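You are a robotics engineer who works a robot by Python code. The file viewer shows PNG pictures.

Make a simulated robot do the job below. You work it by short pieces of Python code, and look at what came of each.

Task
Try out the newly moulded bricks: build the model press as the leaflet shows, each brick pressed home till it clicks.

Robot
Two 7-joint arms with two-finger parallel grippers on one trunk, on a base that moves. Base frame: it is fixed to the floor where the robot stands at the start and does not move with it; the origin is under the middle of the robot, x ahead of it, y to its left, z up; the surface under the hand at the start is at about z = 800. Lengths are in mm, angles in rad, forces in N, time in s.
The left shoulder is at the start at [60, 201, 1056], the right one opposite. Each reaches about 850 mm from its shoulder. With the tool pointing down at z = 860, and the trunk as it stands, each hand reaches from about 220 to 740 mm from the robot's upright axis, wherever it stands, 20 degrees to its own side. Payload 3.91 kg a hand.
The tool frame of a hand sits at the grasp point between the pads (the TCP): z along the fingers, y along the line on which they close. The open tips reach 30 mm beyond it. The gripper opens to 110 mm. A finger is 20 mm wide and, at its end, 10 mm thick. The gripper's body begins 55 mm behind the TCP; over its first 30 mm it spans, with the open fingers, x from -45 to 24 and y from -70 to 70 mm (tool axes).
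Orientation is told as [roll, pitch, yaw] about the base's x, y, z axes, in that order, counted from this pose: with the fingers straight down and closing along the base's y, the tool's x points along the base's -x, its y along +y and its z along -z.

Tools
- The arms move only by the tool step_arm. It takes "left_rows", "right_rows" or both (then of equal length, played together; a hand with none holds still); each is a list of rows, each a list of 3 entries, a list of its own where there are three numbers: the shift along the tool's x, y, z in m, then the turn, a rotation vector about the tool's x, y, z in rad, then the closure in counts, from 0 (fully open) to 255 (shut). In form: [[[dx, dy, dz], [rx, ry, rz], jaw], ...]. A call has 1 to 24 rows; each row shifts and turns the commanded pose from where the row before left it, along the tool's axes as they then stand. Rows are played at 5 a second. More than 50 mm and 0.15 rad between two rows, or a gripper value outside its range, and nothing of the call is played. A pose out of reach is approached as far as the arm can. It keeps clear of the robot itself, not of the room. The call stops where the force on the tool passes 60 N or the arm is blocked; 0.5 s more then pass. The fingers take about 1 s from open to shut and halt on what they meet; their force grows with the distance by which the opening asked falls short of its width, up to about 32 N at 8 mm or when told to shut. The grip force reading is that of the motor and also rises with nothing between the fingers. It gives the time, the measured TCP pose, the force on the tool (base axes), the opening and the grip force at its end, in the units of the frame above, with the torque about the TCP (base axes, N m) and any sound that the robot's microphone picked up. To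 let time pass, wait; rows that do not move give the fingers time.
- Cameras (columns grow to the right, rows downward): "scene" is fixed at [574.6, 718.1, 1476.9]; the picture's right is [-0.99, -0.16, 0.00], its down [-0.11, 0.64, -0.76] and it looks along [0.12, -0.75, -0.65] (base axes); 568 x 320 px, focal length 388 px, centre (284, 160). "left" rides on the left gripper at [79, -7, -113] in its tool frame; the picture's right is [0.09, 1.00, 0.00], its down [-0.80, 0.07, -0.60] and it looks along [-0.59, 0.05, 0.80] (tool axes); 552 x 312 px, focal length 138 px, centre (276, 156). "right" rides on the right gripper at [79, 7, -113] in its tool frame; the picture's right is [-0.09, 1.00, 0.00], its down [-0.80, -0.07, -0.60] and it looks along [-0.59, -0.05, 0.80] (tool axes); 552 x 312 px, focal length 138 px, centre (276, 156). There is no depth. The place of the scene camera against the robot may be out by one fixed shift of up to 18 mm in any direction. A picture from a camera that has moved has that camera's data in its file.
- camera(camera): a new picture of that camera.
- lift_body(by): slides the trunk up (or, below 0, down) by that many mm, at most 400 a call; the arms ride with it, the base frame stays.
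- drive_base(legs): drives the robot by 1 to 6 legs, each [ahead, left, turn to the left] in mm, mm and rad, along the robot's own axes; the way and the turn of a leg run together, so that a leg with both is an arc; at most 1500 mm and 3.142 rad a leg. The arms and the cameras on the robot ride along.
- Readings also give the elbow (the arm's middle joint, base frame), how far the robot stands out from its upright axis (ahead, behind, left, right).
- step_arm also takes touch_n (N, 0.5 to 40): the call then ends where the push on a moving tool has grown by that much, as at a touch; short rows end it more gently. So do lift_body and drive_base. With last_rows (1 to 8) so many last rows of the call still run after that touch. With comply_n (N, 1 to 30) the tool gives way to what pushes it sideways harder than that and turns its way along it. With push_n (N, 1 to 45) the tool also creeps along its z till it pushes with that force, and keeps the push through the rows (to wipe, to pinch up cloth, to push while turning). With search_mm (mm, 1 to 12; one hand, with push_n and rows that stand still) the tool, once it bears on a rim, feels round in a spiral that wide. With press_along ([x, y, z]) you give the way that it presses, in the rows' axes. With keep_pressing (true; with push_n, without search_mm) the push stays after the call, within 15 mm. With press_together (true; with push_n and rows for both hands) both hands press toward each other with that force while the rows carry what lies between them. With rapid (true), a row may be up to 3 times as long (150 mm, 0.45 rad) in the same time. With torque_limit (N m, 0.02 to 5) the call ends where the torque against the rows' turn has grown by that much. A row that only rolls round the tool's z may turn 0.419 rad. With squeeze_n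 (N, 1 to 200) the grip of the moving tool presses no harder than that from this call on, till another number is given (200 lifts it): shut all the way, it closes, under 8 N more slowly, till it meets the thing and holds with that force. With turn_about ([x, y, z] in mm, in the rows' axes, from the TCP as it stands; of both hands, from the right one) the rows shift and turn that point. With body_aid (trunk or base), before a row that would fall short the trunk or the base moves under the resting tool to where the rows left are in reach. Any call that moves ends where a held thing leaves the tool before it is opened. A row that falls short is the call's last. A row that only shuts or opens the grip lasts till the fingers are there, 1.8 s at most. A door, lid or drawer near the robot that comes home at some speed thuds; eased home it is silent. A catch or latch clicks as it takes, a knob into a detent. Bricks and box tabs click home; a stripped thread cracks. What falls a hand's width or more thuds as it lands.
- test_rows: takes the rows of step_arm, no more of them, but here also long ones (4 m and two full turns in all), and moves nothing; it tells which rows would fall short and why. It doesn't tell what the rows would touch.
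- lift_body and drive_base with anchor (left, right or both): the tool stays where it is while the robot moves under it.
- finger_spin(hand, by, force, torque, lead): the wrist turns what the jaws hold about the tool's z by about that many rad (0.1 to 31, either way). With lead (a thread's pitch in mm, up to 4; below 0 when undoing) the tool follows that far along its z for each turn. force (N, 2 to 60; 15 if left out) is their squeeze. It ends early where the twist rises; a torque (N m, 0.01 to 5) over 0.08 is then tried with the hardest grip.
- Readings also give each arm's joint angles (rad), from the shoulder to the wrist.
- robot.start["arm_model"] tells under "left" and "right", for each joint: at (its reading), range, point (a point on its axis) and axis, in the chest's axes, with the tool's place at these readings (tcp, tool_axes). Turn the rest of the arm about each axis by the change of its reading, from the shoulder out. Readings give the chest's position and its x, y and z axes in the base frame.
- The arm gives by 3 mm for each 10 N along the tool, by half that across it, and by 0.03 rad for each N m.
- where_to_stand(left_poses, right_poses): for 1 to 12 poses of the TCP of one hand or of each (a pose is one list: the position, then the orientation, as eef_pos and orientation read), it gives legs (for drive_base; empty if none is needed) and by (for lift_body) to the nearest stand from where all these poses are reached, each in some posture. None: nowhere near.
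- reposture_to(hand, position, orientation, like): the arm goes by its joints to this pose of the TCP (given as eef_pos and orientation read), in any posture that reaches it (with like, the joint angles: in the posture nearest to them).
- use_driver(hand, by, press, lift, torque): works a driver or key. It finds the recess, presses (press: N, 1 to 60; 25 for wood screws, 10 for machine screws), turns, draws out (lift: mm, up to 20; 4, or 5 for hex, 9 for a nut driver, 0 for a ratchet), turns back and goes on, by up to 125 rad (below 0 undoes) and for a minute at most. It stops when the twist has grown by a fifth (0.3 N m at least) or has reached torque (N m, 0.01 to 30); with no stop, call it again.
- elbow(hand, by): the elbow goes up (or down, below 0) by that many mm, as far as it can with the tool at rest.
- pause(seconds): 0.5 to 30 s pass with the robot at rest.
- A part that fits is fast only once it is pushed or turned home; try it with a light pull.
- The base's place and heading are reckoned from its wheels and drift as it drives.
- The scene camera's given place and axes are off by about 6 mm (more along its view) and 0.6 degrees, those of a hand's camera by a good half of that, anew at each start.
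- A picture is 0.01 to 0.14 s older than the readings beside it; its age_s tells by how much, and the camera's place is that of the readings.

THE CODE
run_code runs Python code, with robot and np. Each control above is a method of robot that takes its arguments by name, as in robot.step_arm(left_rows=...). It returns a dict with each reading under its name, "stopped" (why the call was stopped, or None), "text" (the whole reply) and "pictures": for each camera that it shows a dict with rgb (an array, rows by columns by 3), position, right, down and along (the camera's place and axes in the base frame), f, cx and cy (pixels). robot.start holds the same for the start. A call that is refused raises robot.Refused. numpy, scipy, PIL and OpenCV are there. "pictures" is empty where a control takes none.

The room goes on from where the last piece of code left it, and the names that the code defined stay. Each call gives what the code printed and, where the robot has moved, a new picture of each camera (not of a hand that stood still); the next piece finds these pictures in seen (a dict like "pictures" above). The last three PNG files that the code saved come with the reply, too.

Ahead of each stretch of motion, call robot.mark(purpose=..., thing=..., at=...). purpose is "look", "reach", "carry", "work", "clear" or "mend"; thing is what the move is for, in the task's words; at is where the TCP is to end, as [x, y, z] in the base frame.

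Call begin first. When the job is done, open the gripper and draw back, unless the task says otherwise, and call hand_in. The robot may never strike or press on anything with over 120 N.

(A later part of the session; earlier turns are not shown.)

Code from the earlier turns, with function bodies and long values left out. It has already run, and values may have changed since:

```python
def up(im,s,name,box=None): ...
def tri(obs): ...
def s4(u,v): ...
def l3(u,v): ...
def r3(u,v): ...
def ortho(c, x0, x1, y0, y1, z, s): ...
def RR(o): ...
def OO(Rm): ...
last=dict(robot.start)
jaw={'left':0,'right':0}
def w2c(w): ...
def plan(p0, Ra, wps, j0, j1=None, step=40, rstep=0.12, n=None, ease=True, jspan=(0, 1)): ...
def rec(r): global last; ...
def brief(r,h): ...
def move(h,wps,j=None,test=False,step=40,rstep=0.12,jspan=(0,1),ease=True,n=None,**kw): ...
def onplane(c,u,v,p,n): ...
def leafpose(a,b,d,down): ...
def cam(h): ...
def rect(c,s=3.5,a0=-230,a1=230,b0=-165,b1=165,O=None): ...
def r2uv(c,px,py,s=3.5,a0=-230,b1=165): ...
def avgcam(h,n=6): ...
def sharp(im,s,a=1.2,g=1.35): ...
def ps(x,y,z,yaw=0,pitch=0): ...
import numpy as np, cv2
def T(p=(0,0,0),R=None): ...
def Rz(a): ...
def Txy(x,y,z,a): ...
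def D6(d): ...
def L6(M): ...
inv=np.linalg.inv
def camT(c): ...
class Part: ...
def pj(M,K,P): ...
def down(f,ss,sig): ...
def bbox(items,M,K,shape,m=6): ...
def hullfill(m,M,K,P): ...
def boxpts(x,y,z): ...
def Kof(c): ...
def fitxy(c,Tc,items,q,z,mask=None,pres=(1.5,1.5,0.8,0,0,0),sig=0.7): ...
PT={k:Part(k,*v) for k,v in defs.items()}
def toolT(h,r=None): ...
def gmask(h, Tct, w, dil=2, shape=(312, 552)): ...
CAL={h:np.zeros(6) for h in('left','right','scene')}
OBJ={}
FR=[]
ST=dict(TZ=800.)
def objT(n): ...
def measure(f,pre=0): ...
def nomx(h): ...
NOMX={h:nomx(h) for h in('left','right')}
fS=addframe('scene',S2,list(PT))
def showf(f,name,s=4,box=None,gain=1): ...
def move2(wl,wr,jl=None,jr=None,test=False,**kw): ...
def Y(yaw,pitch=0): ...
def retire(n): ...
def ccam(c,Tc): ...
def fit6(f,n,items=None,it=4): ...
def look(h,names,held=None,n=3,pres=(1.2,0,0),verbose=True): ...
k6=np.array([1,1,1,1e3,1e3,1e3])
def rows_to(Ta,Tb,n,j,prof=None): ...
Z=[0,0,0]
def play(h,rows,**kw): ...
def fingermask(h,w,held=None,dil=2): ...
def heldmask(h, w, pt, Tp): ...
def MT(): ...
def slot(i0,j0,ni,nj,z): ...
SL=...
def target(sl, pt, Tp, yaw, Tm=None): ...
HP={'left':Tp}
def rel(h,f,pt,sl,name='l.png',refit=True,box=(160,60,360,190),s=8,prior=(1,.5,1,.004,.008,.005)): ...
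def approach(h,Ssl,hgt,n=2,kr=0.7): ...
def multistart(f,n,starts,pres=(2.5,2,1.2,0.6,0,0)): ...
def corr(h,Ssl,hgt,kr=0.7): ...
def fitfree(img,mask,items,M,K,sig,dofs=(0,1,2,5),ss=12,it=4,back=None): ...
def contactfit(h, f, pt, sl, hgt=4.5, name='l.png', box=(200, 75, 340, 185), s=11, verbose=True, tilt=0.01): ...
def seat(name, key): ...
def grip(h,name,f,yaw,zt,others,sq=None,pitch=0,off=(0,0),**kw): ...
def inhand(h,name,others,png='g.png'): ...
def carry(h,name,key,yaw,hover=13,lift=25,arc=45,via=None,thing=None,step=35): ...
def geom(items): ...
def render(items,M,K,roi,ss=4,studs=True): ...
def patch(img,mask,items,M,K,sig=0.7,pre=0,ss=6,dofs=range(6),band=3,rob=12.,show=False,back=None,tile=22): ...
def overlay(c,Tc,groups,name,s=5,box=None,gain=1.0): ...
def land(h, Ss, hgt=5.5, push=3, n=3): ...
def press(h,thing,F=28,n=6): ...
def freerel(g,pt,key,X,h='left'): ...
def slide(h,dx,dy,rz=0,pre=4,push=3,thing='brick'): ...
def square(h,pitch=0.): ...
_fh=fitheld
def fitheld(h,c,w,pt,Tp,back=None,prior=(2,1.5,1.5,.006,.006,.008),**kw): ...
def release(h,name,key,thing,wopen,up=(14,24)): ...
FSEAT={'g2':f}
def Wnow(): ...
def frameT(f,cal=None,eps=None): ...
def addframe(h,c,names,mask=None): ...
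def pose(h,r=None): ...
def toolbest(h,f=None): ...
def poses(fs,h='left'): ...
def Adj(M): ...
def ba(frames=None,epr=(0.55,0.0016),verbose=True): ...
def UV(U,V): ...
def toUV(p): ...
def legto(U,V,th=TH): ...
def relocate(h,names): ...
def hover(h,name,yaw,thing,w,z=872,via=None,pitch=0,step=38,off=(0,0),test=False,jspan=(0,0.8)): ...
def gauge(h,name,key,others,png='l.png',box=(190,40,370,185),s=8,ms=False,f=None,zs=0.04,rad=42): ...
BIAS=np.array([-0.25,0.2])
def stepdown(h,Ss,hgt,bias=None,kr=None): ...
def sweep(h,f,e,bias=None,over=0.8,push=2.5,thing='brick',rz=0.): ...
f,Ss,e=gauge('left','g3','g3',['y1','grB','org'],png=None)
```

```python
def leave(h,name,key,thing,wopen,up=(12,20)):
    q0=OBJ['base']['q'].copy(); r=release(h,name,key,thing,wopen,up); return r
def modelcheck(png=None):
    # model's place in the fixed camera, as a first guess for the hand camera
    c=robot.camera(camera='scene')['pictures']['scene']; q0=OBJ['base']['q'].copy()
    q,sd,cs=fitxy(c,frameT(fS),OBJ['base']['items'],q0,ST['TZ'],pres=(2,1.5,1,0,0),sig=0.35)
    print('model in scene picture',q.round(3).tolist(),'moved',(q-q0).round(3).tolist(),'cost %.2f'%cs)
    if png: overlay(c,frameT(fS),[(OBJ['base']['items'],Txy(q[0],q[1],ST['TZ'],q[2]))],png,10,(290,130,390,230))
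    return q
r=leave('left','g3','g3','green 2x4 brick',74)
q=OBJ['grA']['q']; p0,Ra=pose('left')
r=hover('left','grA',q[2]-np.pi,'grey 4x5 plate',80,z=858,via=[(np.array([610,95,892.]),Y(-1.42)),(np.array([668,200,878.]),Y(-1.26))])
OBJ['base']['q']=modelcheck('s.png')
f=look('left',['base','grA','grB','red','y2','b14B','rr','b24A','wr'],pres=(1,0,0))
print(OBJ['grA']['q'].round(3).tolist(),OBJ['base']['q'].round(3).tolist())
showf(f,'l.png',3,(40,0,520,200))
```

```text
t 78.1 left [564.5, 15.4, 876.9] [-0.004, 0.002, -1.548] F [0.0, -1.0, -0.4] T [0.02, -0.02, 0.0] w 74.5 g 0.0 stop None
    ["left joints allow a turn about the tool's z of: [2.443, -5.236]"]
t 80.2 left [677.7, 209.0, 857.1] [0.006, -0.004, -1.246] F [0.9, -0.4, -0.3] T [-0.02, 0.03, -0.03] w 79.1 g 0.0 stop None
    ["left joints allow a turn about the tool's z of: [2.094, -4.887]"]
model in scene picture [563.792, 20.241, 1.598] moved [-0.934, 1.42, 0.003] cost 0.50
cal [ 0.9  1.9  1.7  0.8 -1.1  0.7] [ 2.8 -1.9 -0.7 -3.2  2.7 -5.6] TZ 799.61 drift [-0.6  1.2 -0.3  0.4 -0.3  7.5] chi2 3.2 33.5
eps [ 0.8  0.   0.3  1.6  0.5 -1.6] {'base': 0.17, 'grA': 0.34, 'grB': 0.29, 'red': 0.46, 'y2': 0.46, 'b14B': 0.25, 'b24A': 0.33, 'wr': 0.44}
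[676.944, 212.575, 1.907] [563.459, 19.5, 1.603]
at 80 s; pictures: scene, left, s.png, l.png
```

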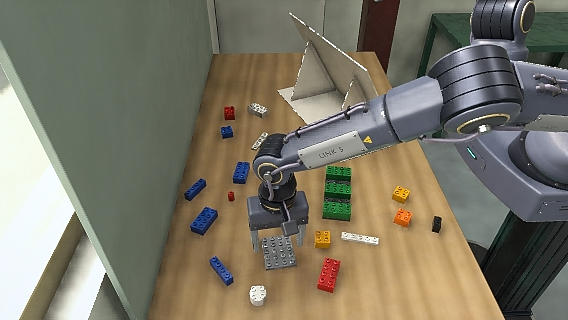

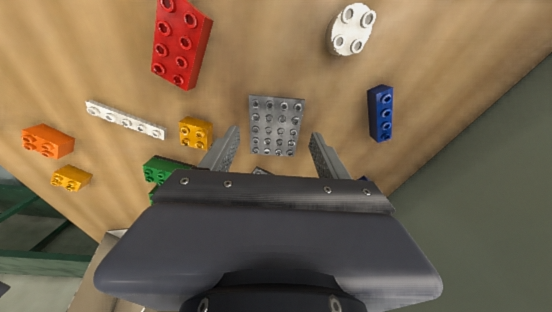

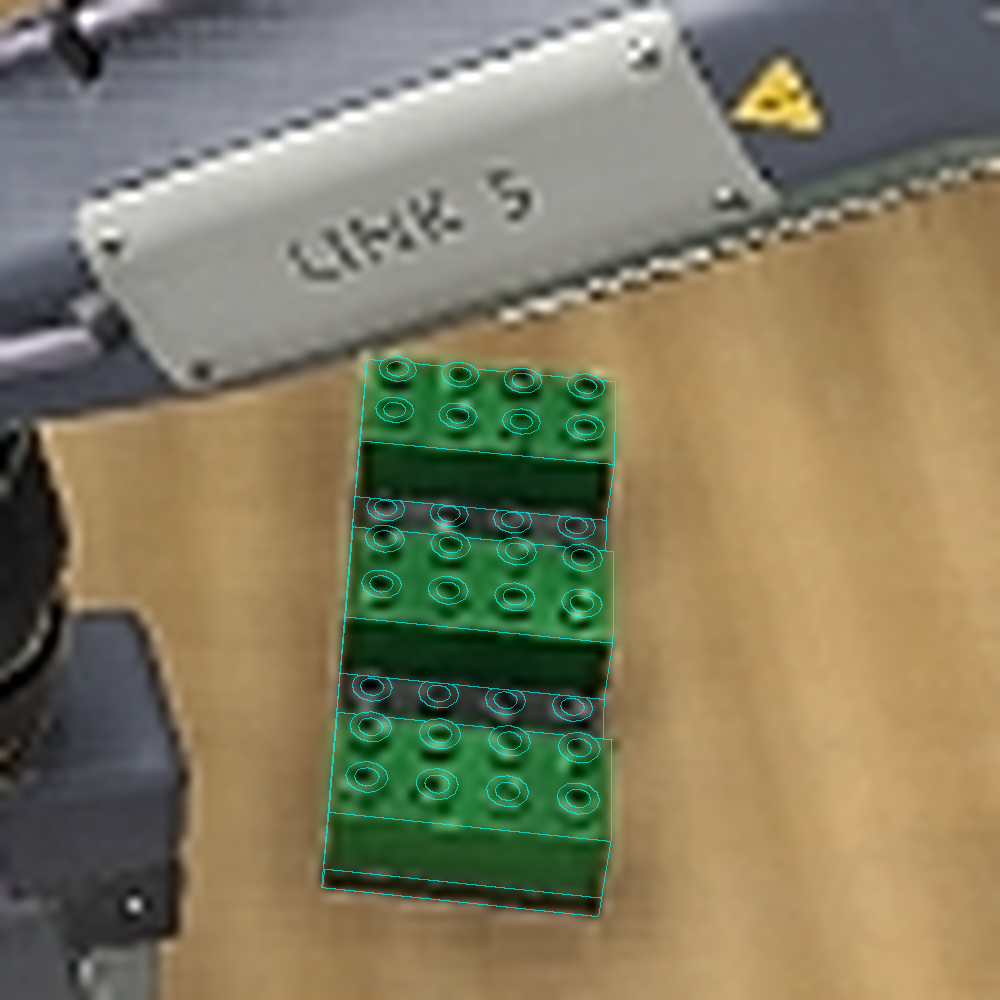

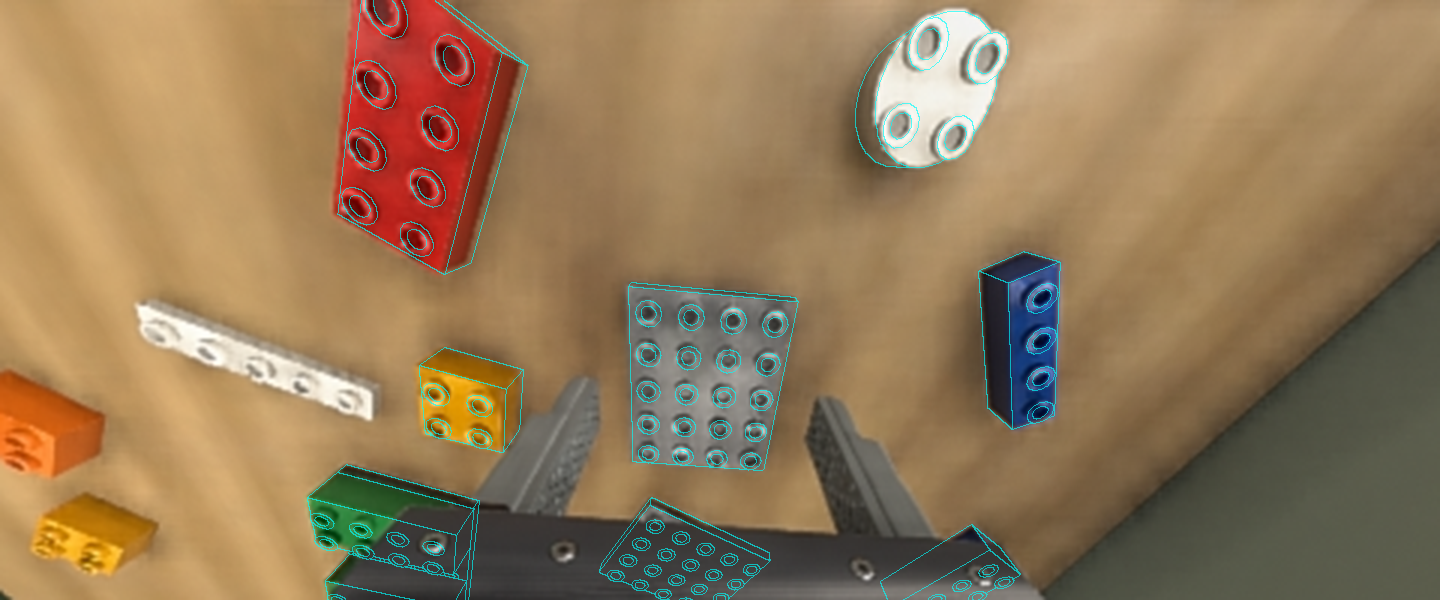

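```python
def lowto(h,name,f,yaw,zt,off=(0,0),pitch=0):
    q=OBJ[name]['q']; Rg=Y(yaw,pitch)
    pg=np.array([q[0],q[1],ST['TZ']+zt])+Y(yaw)@[off[0],off[1],0]-(Rg[:,2]*25-np.array([0,0,-25.]))
    return play(h,rows_to(toolbest(h,f),T(pg,Rg),2,jaw[h],[1.5,1]))
q=OBJ['grA']['q']
r=lowto('left','grA',f,q[2]-np.pi,34,off=(-3,0))
r=play('left',[[Z,Z,jaw['left']]]*5,push_n=3); print(r.get('left_mean force'))
f=look('left',['base','grA','red','y2','b14B','wr'],pres=(0.6,0)); poses([f])
```

```text
t 81.0 left [679.9, 202.6, 832.9] [-0.001, -0.002, -1.244] F [-0.3, -0.2, -1.0] T [-0.03, -0.02, -0.02] w 79.1 g 0.0 stop None
    ["left joints allow a turn about the tool's z of: [2.094, -4.712]"]
t 82.1 left [679.5, 200.9, 830.0] [-0.001, -0.002, -1.244] F [-1.0, 1.0, 4.5] T [0.03, 0.08, -0.02] w 79.2 g 0.3 stop None
    ["left joints allow a turn about the tool's z of: [2.094, -4.712]"]
[0.24, 0.1, 0.87]
cal [ 0.9  1.9  1.7  0.8 -1.   0.5] [ 2.7 -1.8 -0.7 -3.2  2.8 -5.8] TZ 799.63 drift [-0.5  1.4 -0.3  0.5 -0.3  7.4] chi2 3.3 33.5
eps [ 0.5 -0.2 -0.5  0.2  0.2 -0.2] {'base': 0.22, 'grA': 0.46, 'red': 0.45, 'y2': 0.53, 'b14B': 0.59, 'wr': 0.8}
BA [678.1 206.6 829.5] [    0.     -1.9 -1236.2]  read [677.2 206.9 829.9] [   -0.6    -1.7 -1236.5]
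at 82 s; pictures: scene, left
```

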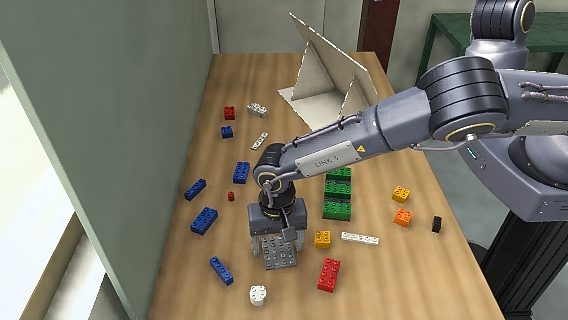

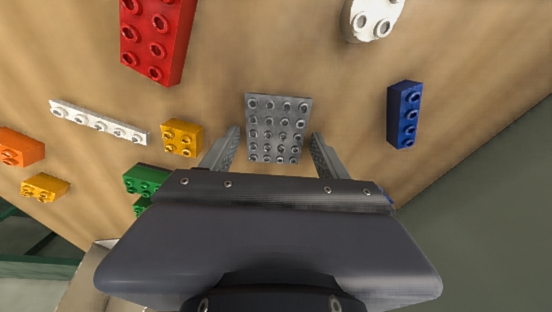

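```python
ST['TZs']=0.4; ST['TZ0']=799.7
def inhand(h,name,others,png='g.png',dz=0.9):
    pt=PT[name]; X=inv(toolT(h))@objT(name)
    a=np.arctan2(X[1,0],X[0,0]); k=np.round(a/(np.pi/2))
    if not (pt.rnd): X=T(X[:3,3],Rz(k*np.pi/2-a)@X[:3,:3])
    X[1,3]=0.2
    f=look(h,others,held=(pt,X),pres=(0.6,0),verbose=False)
    Tt=frameT(f)@inv(NOMX[h]@D6(CAL[h])); W=Tt@X
    X=inv(Tt)@Txy(W[0,3],W[1,3],ST['TZ']+dz,np.arctan2(W[1,0],W[0,0]))
    X,cost,sd=fitheld(h,f['c'],f['w'],pt,X,prior=(2,2,0.05,.002,.002,.08 if pt.rnd else .01),pres=(1.5,1,0.6,0,0,0))
    X2,c2,sd2=fitheld(h,f['c'],f['w'],pt,X,prior=(3,2,3,.002,.002,.01),pres=(0,0,0))
    HP[h]=X; print('held',name,'in tool',X[:3,3].round(2).tolist(),'turn %.3f'%np.arctan2(X[1,0],X[0,0]),'cost %.2f'%cost,'tool z %.1f'%Tt[2,3],'| free fit',X2[:3,3].round(2).tolist(),'sd z %.2f'%sd2[2])
    overlay(f['c'],NOMX[h]@D6(CAL[h]),[([(pt,np.eye(4))],X)],png,7,(216,85,336,180),1.2)
    return f
r=play('left',[[[0.0015,0,-0.0027],Z,jaw['left']],[Z,Z,255]])
f=inhand('left','grA',['red','y2','b14B','wr'])
```

```text
t 83.4 left [679.8, 202.9, 831.0] [-0.003, 0.0, -1.244] F [-1.0, -0.5, 2.0] T [-0.05, -0.08, 0.03] w 62.7 g 32.1 stop None
    ["left joints allow a turn about the tool's z of: [2.094, -4.712]"]
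held grA in tool [3.64, 0.34, 30.16] turn -0.002 cost 0.29 tool z 830.7 | free fit [3.5, 0.35, 30.51] sd z 0.10
at 83 s; pictures: scene, left, g.png
```

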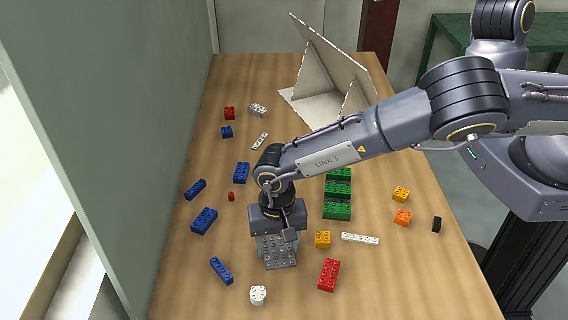

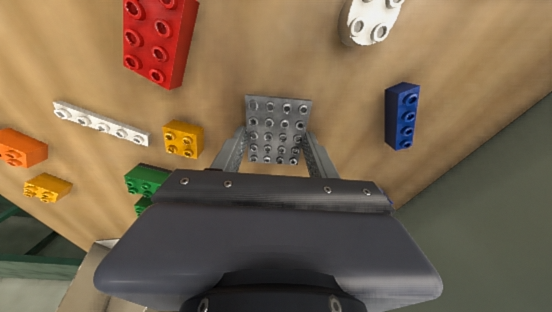

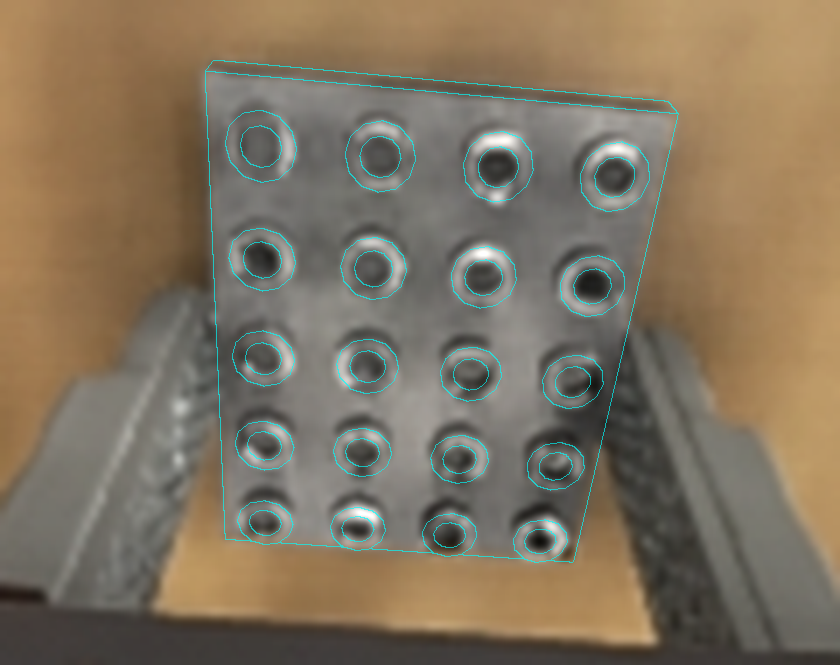

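```python
HP['left'][:3,3]=[3.55,0.34,30.35]
r=carry('left','grA','grA',-1.55,thing='grey 4x5 plate',hover=15,lift=28,arc=55)
f,Ss,e=gauge('left','grA','grA',['y1','grB','org','w15B','y2','b24B'],box=(210,70,350,185),s=11)
```

```text
target [562.4  55.9 855.6] [    0.8     0.6 -1534.3]
t 85.4 left [564.8, 52.4, 872.8] [0.0, 0.001, -1.539] F [0.2, 0.2, 0.1] T [0.05, -0.03, 0.02] w 62.7 g 31.9 stop None
    ["left joints allow a turn about the tool's z of: [2.443, -5.236]"]
model refit [ 0.4  0.1  0.1  0.1  0.9 -5.4] local [0.01, 0.01] 0.17 | held change [0.1 0.  0.  1.1] 0.32
  OFF SLOT: tool x -0.26  tool y 0.63  height 16.80 | tilt 1.7 -1.0  turn 10.4 mrad
at 85 s; pictures: scene, left, l.png
```

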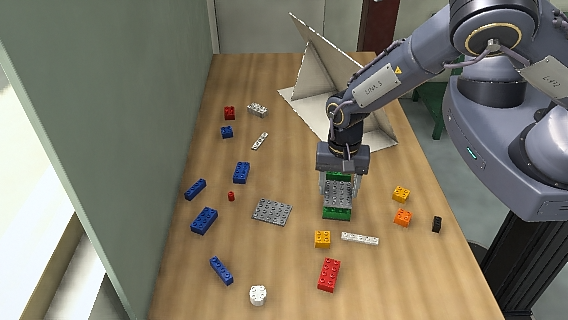

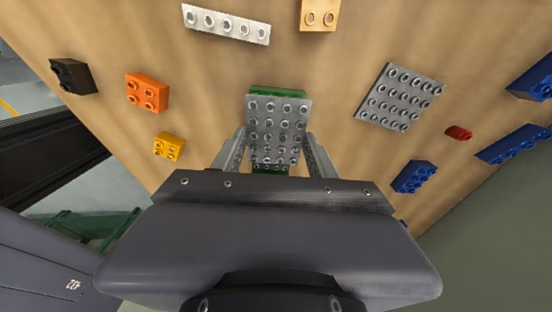

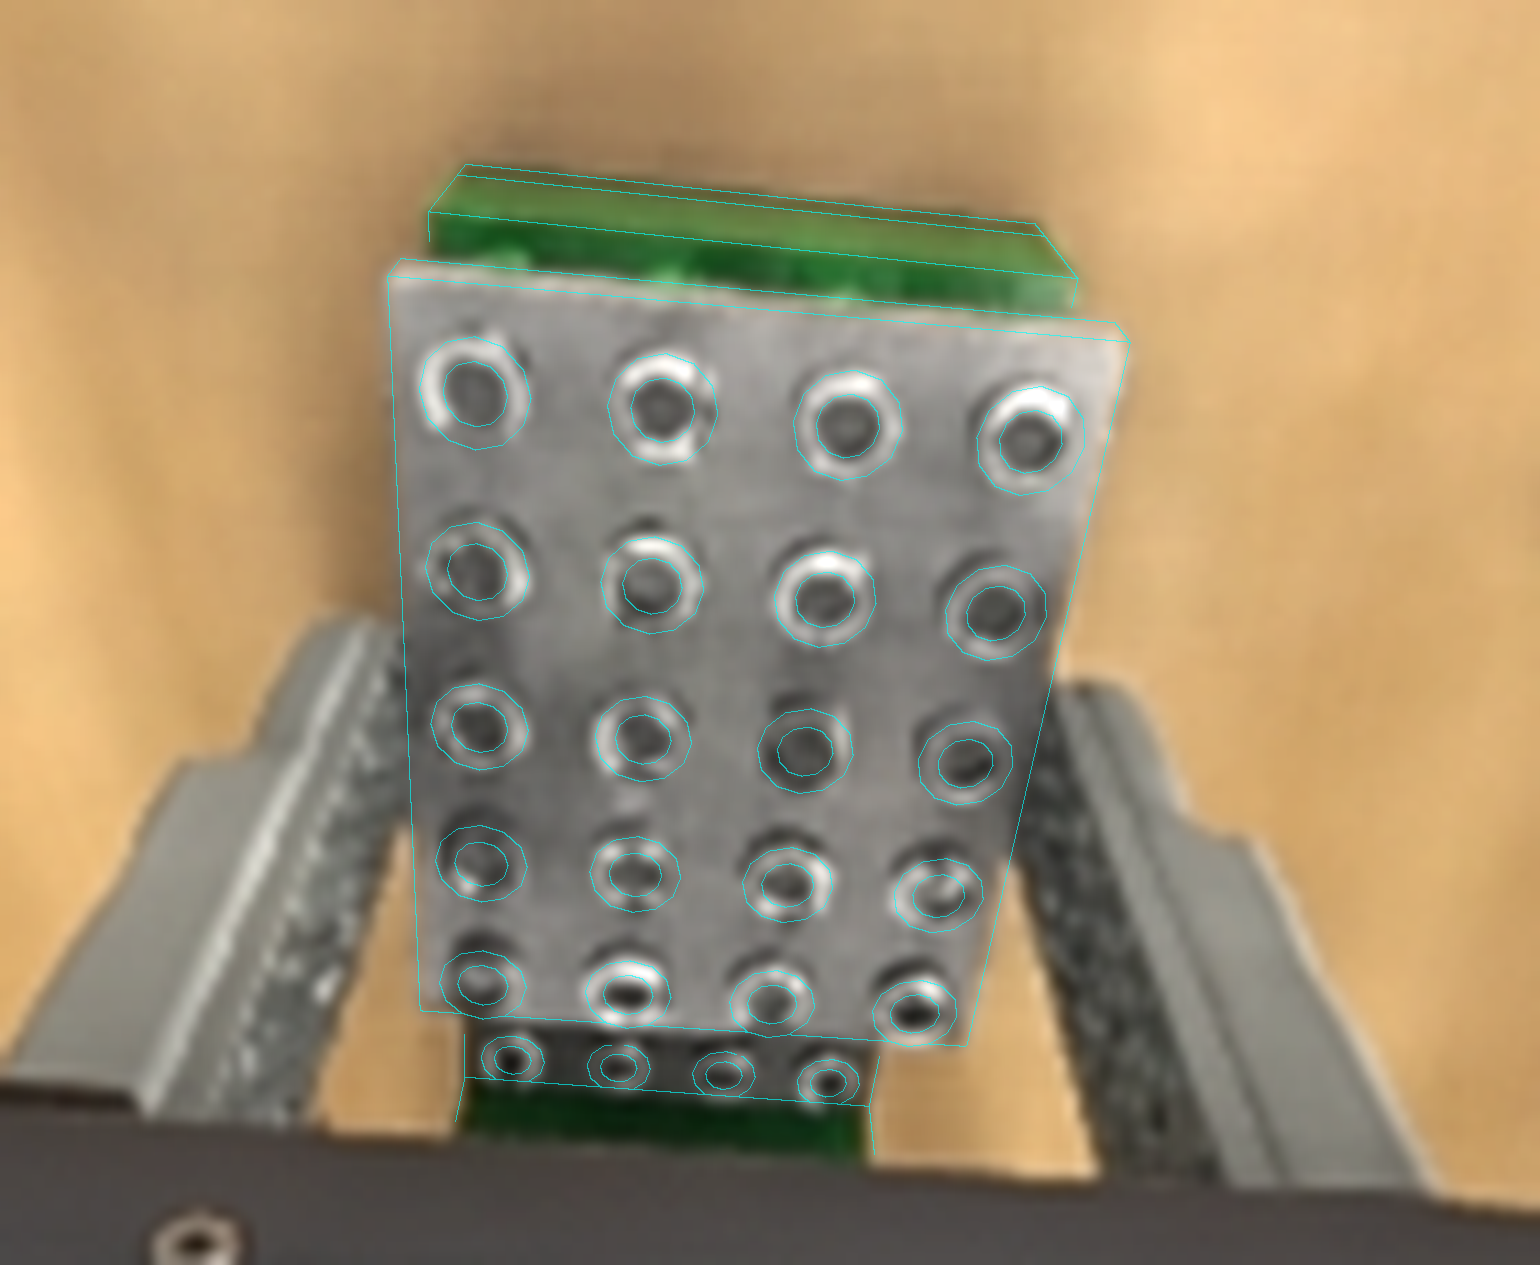

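```python
BIAS=np.array([-0.1,0.2])
r=stepdown('left',Ss,7.5)
f,Ss,e=gauge('left','grA','grA',['y1','grB','org','y2','b24B'],box=(210,70,350,185),s=9)
```

```text
t 86.2 left [563.3, 52.3, 863.5] [-0.003, 0.0, -1.549] F [0.1, 0.3, 0.5] T [0.01, 0.01, 0.03] w 62.7 g 31.8 stop None
    ["left joints allow a turn about the tool's z of: [2.443, -5.236]"]
model refit [ 0.2  0.1 -0.1  0.1  0.  -5.1] local [0.02, 0.01] 0.16 | held change [ 0.   0.   0.  -0.4] 0.31
  OFF SLOT: tool x -0.62  tool y 0.51  height 6.99 | tilt 3.3 0.7  turn 3.4 mrad
at 86 s; pictures: scene, left, l.png
```

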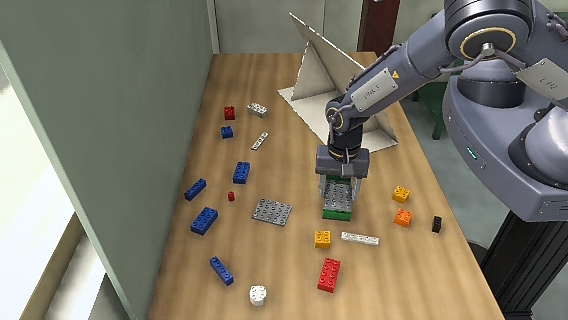

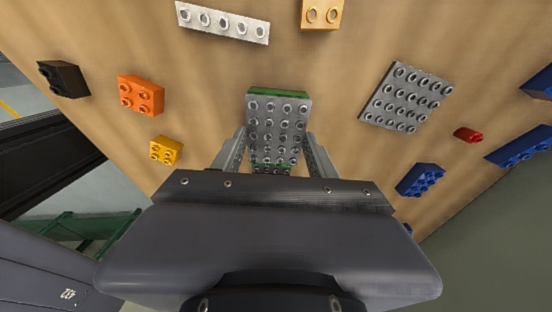

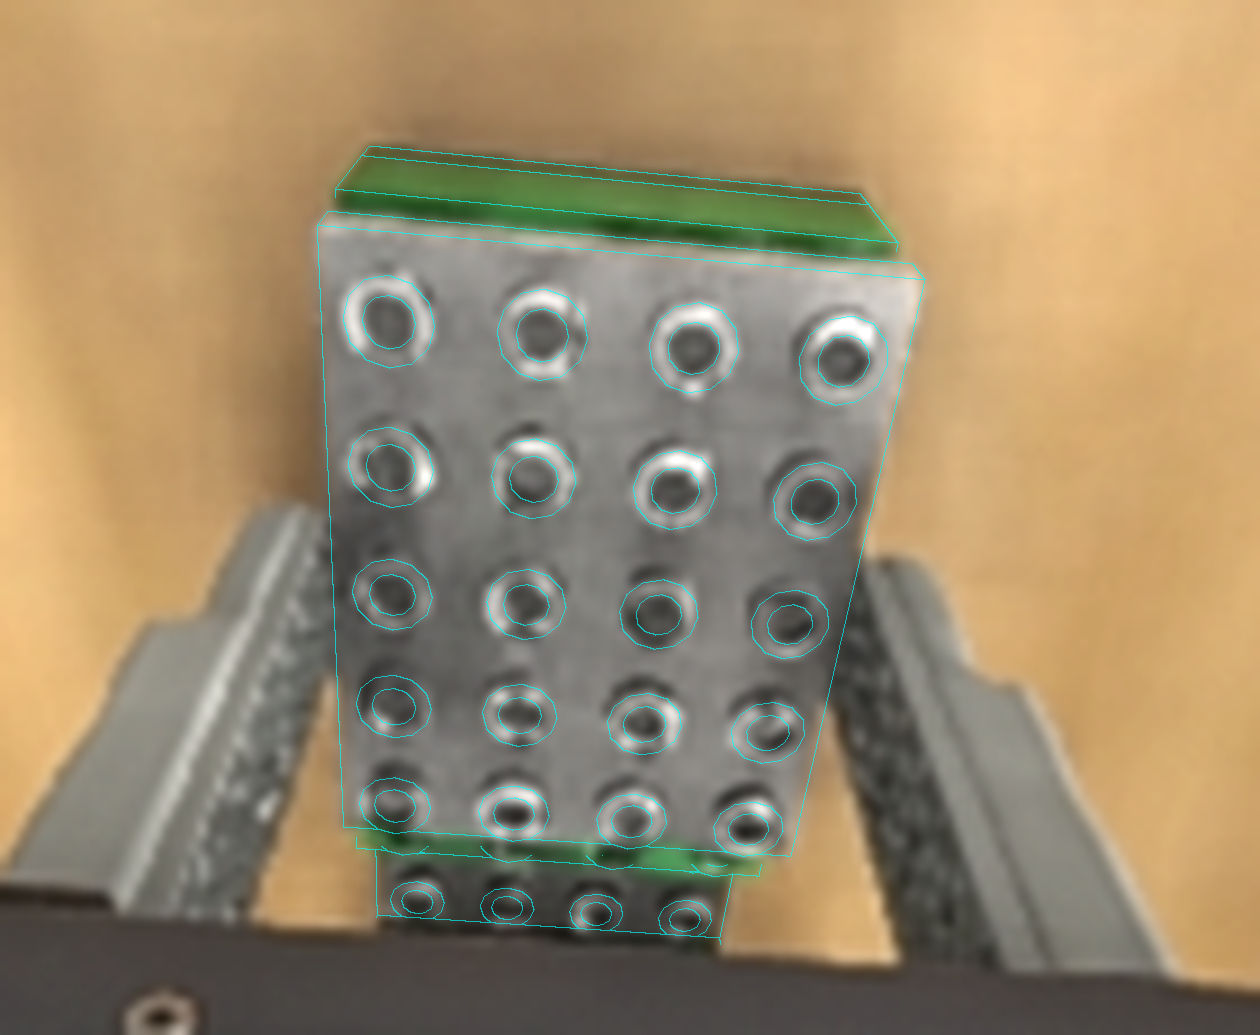

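```python
r=sweep('left',f,e,thing='grey 4x5 plate',over=0.6)
f,Ss,e=gauge('left','grA','grA',['y1','grB','org','y2','b24B'],png=None)
```

```text
t 87.7 left [563.0, 51.7, 859.9] [-0.003, 0.0, -1.549] F [0.2, 0.4, 1.7] T [0.01, 0.03, -0.02] w 62.7 g 32.3 stop None
    ["left joints allow a turn about the tool's z of: [2.443, -5.236]"]
model refit [ 0.  -0.3 -0.  -0.   0.1 -0.1] local [0.02, -0.03] 0.18 | held change [-0.   0.   0.  -0.5] 0.33
  OFF SLOT: tool x 0.48  tool y 0.01  height 4.18 | tilt 3.5 0.3  turn -1.9 mrad
at 88 s; pictures: scene
```

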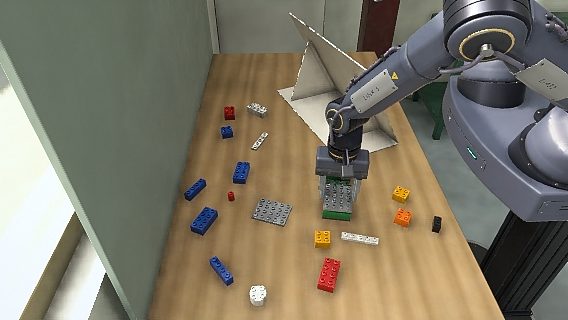

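```python
r=press('left','grey 4x5 plate',35,6)
f,Ss,e=gauge('left','grA','grA',['y1','grB','org','y2','b24B'],zs=0.3,box=(210,70,350,185),s=9)
poses(FR[-3:])
```

```text
t 89.1 left [563.3, 51.7, 856.3] [0.003, 0.001, -1.548] F [-2.5, 1.7, 33.9] T [0.12, 0.22, 0.06] w 62.7 g 32.0 stop None
    ["left joints allow a turn about the tool's z of: [2.443, -5.236]"]
mean [-2.11, 1.73, 25.18]
model refit [ 0.   0.4  0.3 -0.   0.2  0.8] local [0.02, 0.01] 0.16 | held change [-0.6 -0.1 -0.1 -0.2] 0.31
  OFF SLOT: tool x -0.22  tool y 0.22  height 1.88 | tilt -1.2 -1.7  turn -2.5 mrad
BA [563.1  56.  862.6] [   -2.5    -0.1 -1541.9]  read [562.2  57.6 863.3] [   -2.7     0.5 -1541.8]
BA [562.8  57.  859.8] [   -2.6     0.3 -1541.7]  read [562.   57.  859.8] [   -2.9     0.4 -1541.9]
BA [562.1  56.8 857.9] [    2.      2.2 -1540.8]  read [562.2  57.1 856.2] [    3.1     1.3 -1541. ]
at 89 s; pictures: scene, l.png
```

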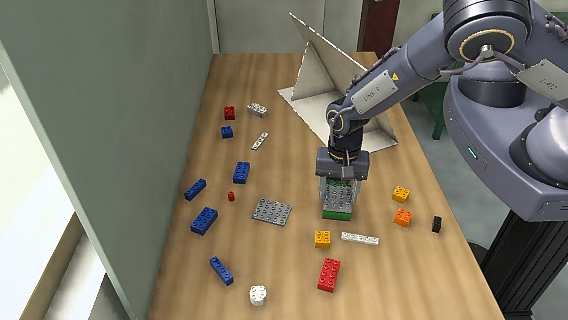

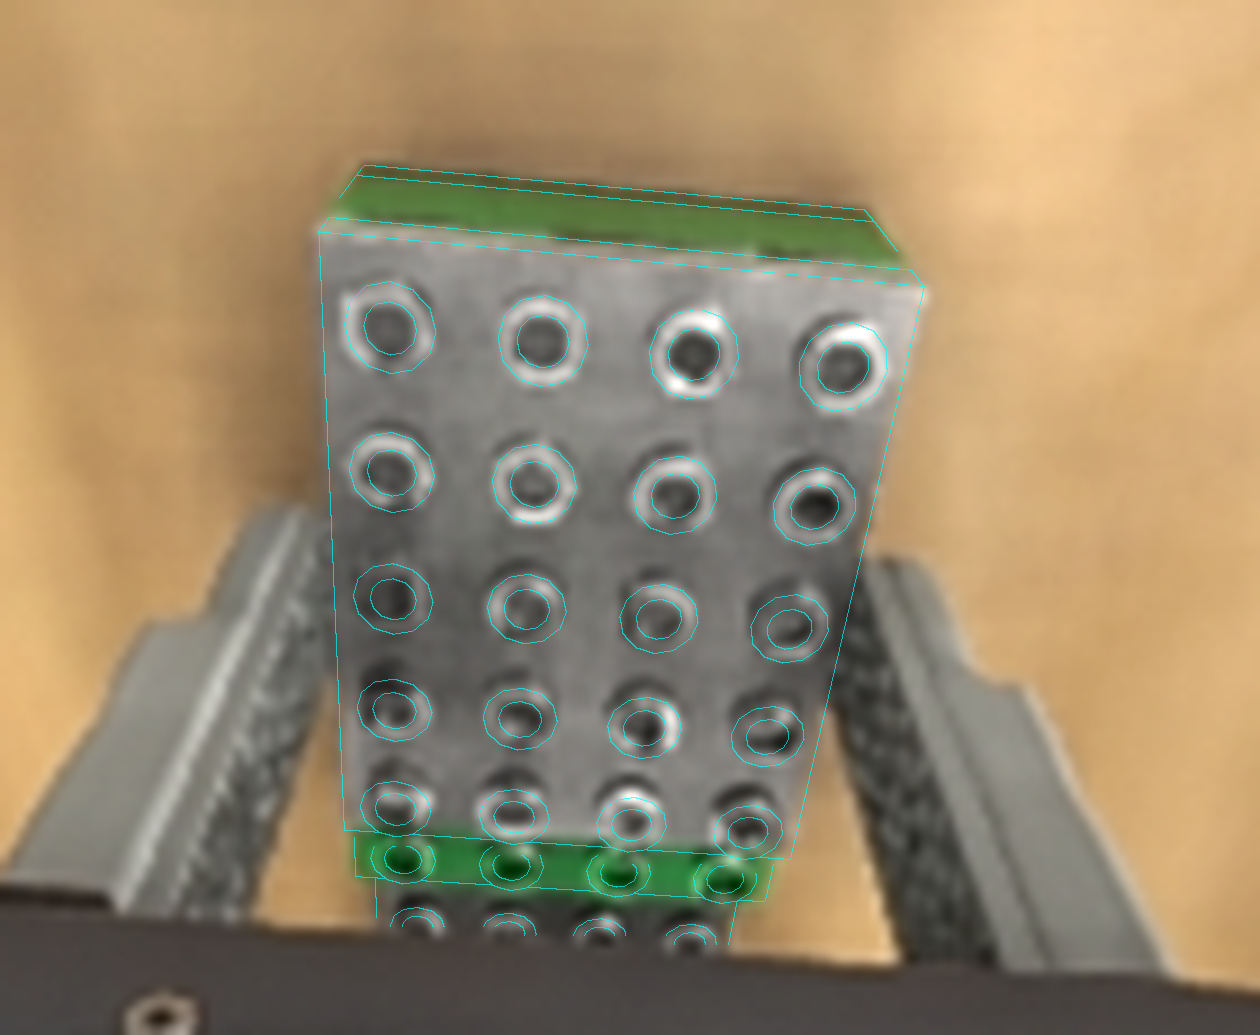

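```python
def tiltfit(h,f,name,key,png='l.png',box=(210,70,350,185),s=9):
    pt=PT[name]; Tct=NOMX[h]@D6(CAL[h]); items=f['items']['base']; Mm=f['Mm']
    X,cost,sd=_fh(h,f['c'],f['w'],pt,HP[h],back=(items,Mm),prior=(2,1,2,.05,.05,.02),pres=(0.6,0,0,0,0))
    Ss=min([Tct@Mm@SL[key]@Txy(0,0,0,k*np.pi/2) for k in (range(4) if pt.nx==pt.ny else (0,2))],key=lambda S_:abs(L6(inv(S_)@X)[5]))
    E=inv(Ss)@X; print('free fit off slot',L6(E)*k6,'sd',sd*k6,round(cost,2))
    for a in(-1,1):
        for b in(-1,1):
            p=np.array([a*pt.nx*8,b*pt.ny*8,0,1.]); print('  corner at tool',(X@p)[:2].round(0),'gap %.2f'%(E@p)[2],end='')
    print(); overlay(f['c'],Tct,[([(pt,np.eye(4))],X)],png,s,box,1.25); return X
X=tiltfit('left',f,'grA','grA')
S7=avgcam('scene',6); up(S7['rgb'],20,'s.png',(312,178,366,228))
```

```text
free fit off slot [  0.5  -0.3   2.6  -6.8 -32.4  -0.8] sd [0.1 0.1 0.1 3.2 2.  1.3] 0.28
  corner at tool [-36.  33.] gap 1.48  corner at tool [-36. -31.] gap 1.05  corner at tool [44. 32.] gap 4.07  corner at tool [ 44. -32.] gap 3.64
frame diff 0.7968694982394366
at 89 s; pictures: l.png, s.png
```

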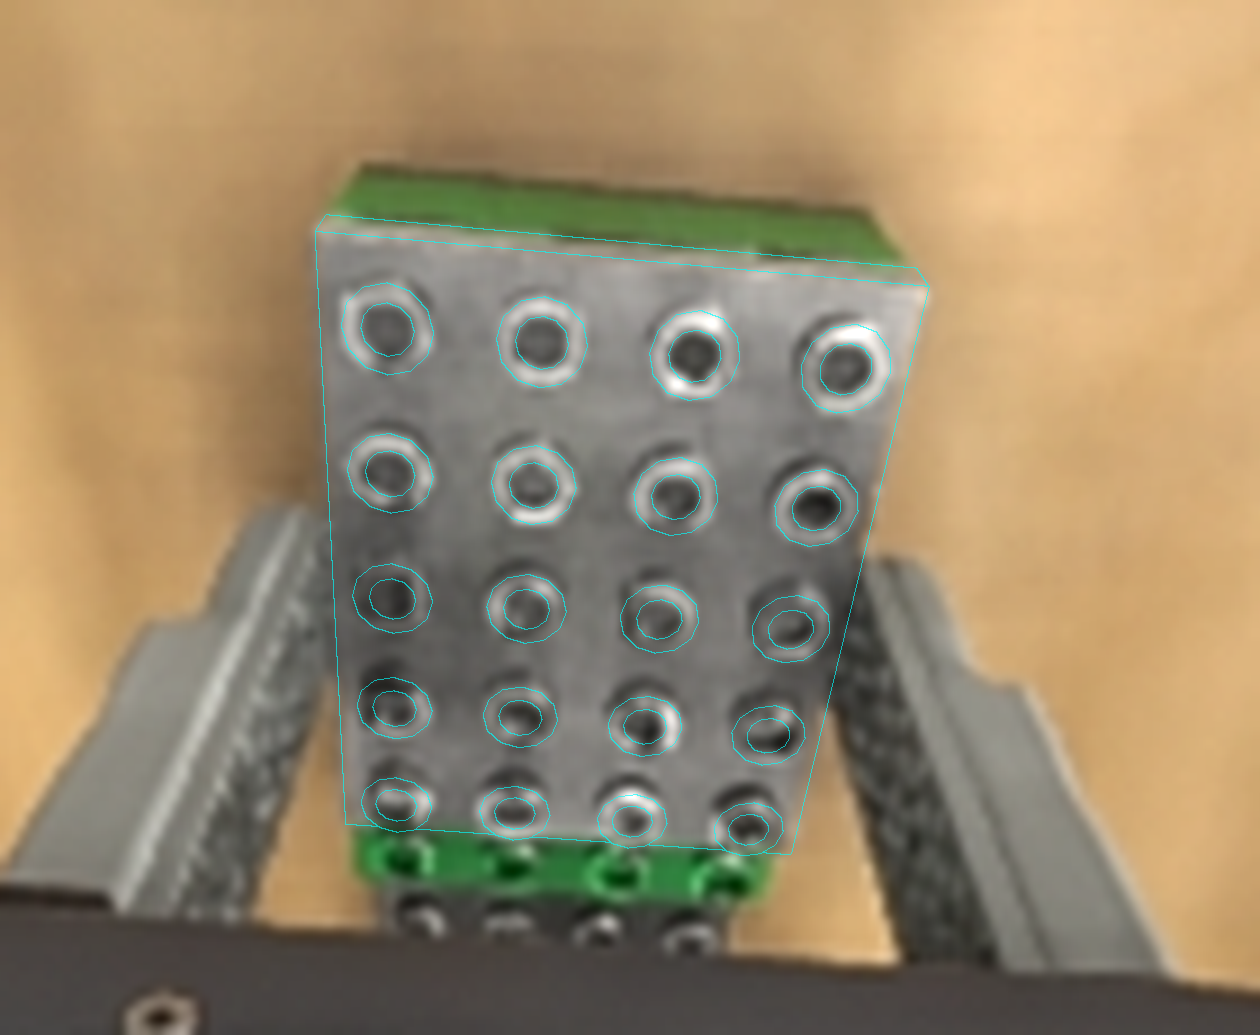

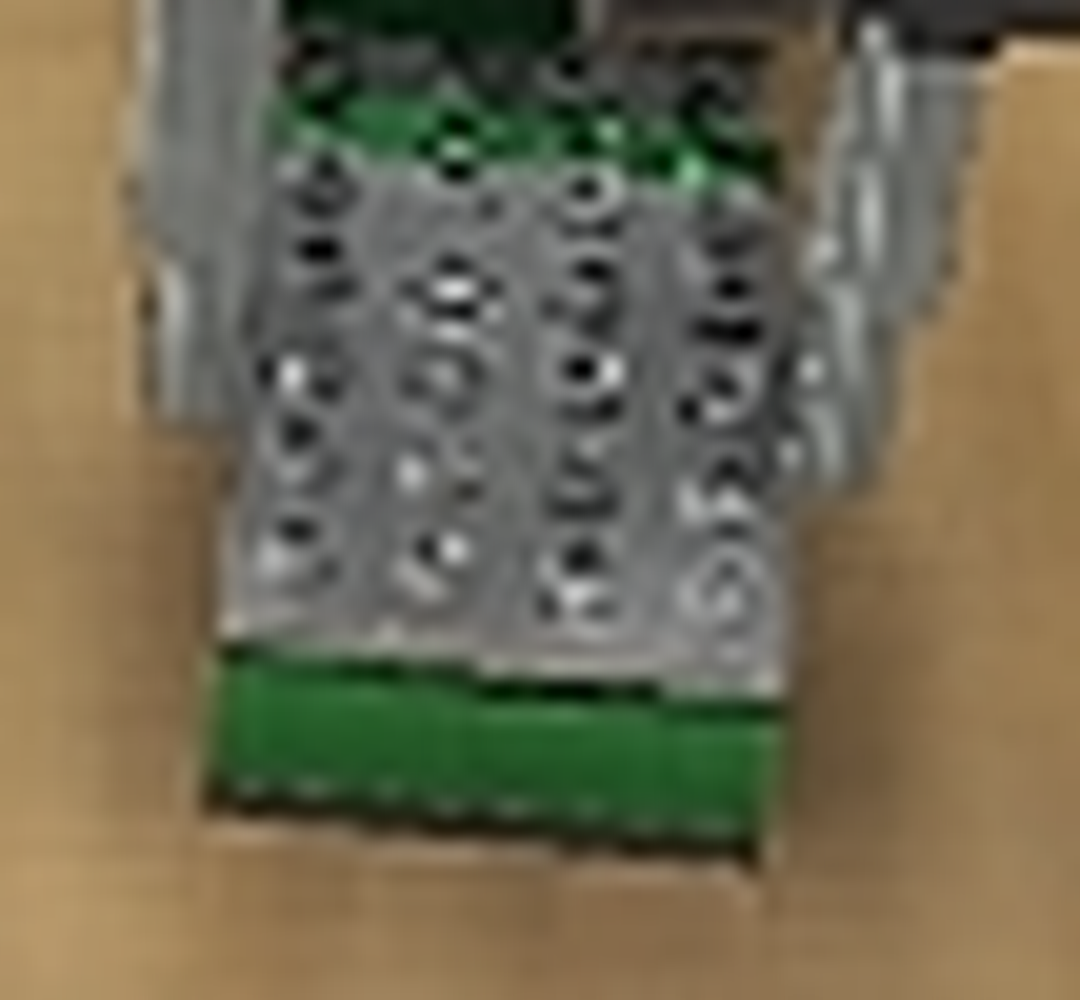

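```python
def toppress(h,dx,dy,rise,drop,thing,wopen,F=45,n=8):
    Fz=max(0,last[h+'_contact_force'][2]); j=w2c(wopen)
    robot.mark(purpose='work',thing=thing,at=(toolT(h)@[dx,dy,drop-rise,1])[:3].round().tolist())
    rows=([[[0,0,-0.00040*Fz],Z,255]] if Fz>3 else [])+[[Z,Z,j],[[0,0,-rise/1000],Z,j],[[dx/2000,dy/2000,0],Z,255],[[dx/2000,dy/2000,0],Z,255],[Z,Z,255]]
    r=play(h,rows)
    r=play(h,[[Z,Z,255]]*n,push_n=F); print('mean',r.get(h+'_mean force')); return r
r=toppress('left',9.5,0,19,5,'grey 4x5 plate',72)
S8=avgcam('scene',6); up(S8['rgb'],20,'s.png',(312,178,366,228))
c=avgcam('left',3); up(c['rgb'],9,'l.png',(210,50,350,185))
```

```text
t 90.7 left [564.5, 62.4, 878.0] [-0.002, -0.002, -1.548] F [0.6, 0.2, 0.8] T [-0.02, -0.04, -0.01] w 0.0 g 24.9 stop None
    ["left joints allow a turn about the tool's z of: [2.269, -5.236]"]
t 92.5 left [563.2, 62.7, 865.2] [0.002, 0.001, -1.549] F [-6.4, 4.3, 44.6] T [0.08, 0.32, -0.03] w 0.0 g 24.9 stop None
    ["left joints allow a turn about the tool's z of: [2.269, -5.236]", 'heard: click']
mean [-4.4, 2.87, 26.38]
frame diff 0.7964000146713615
frame diff 1.2489122692927042
at 93 s; pictures: scene, left, s.png, l.png
```

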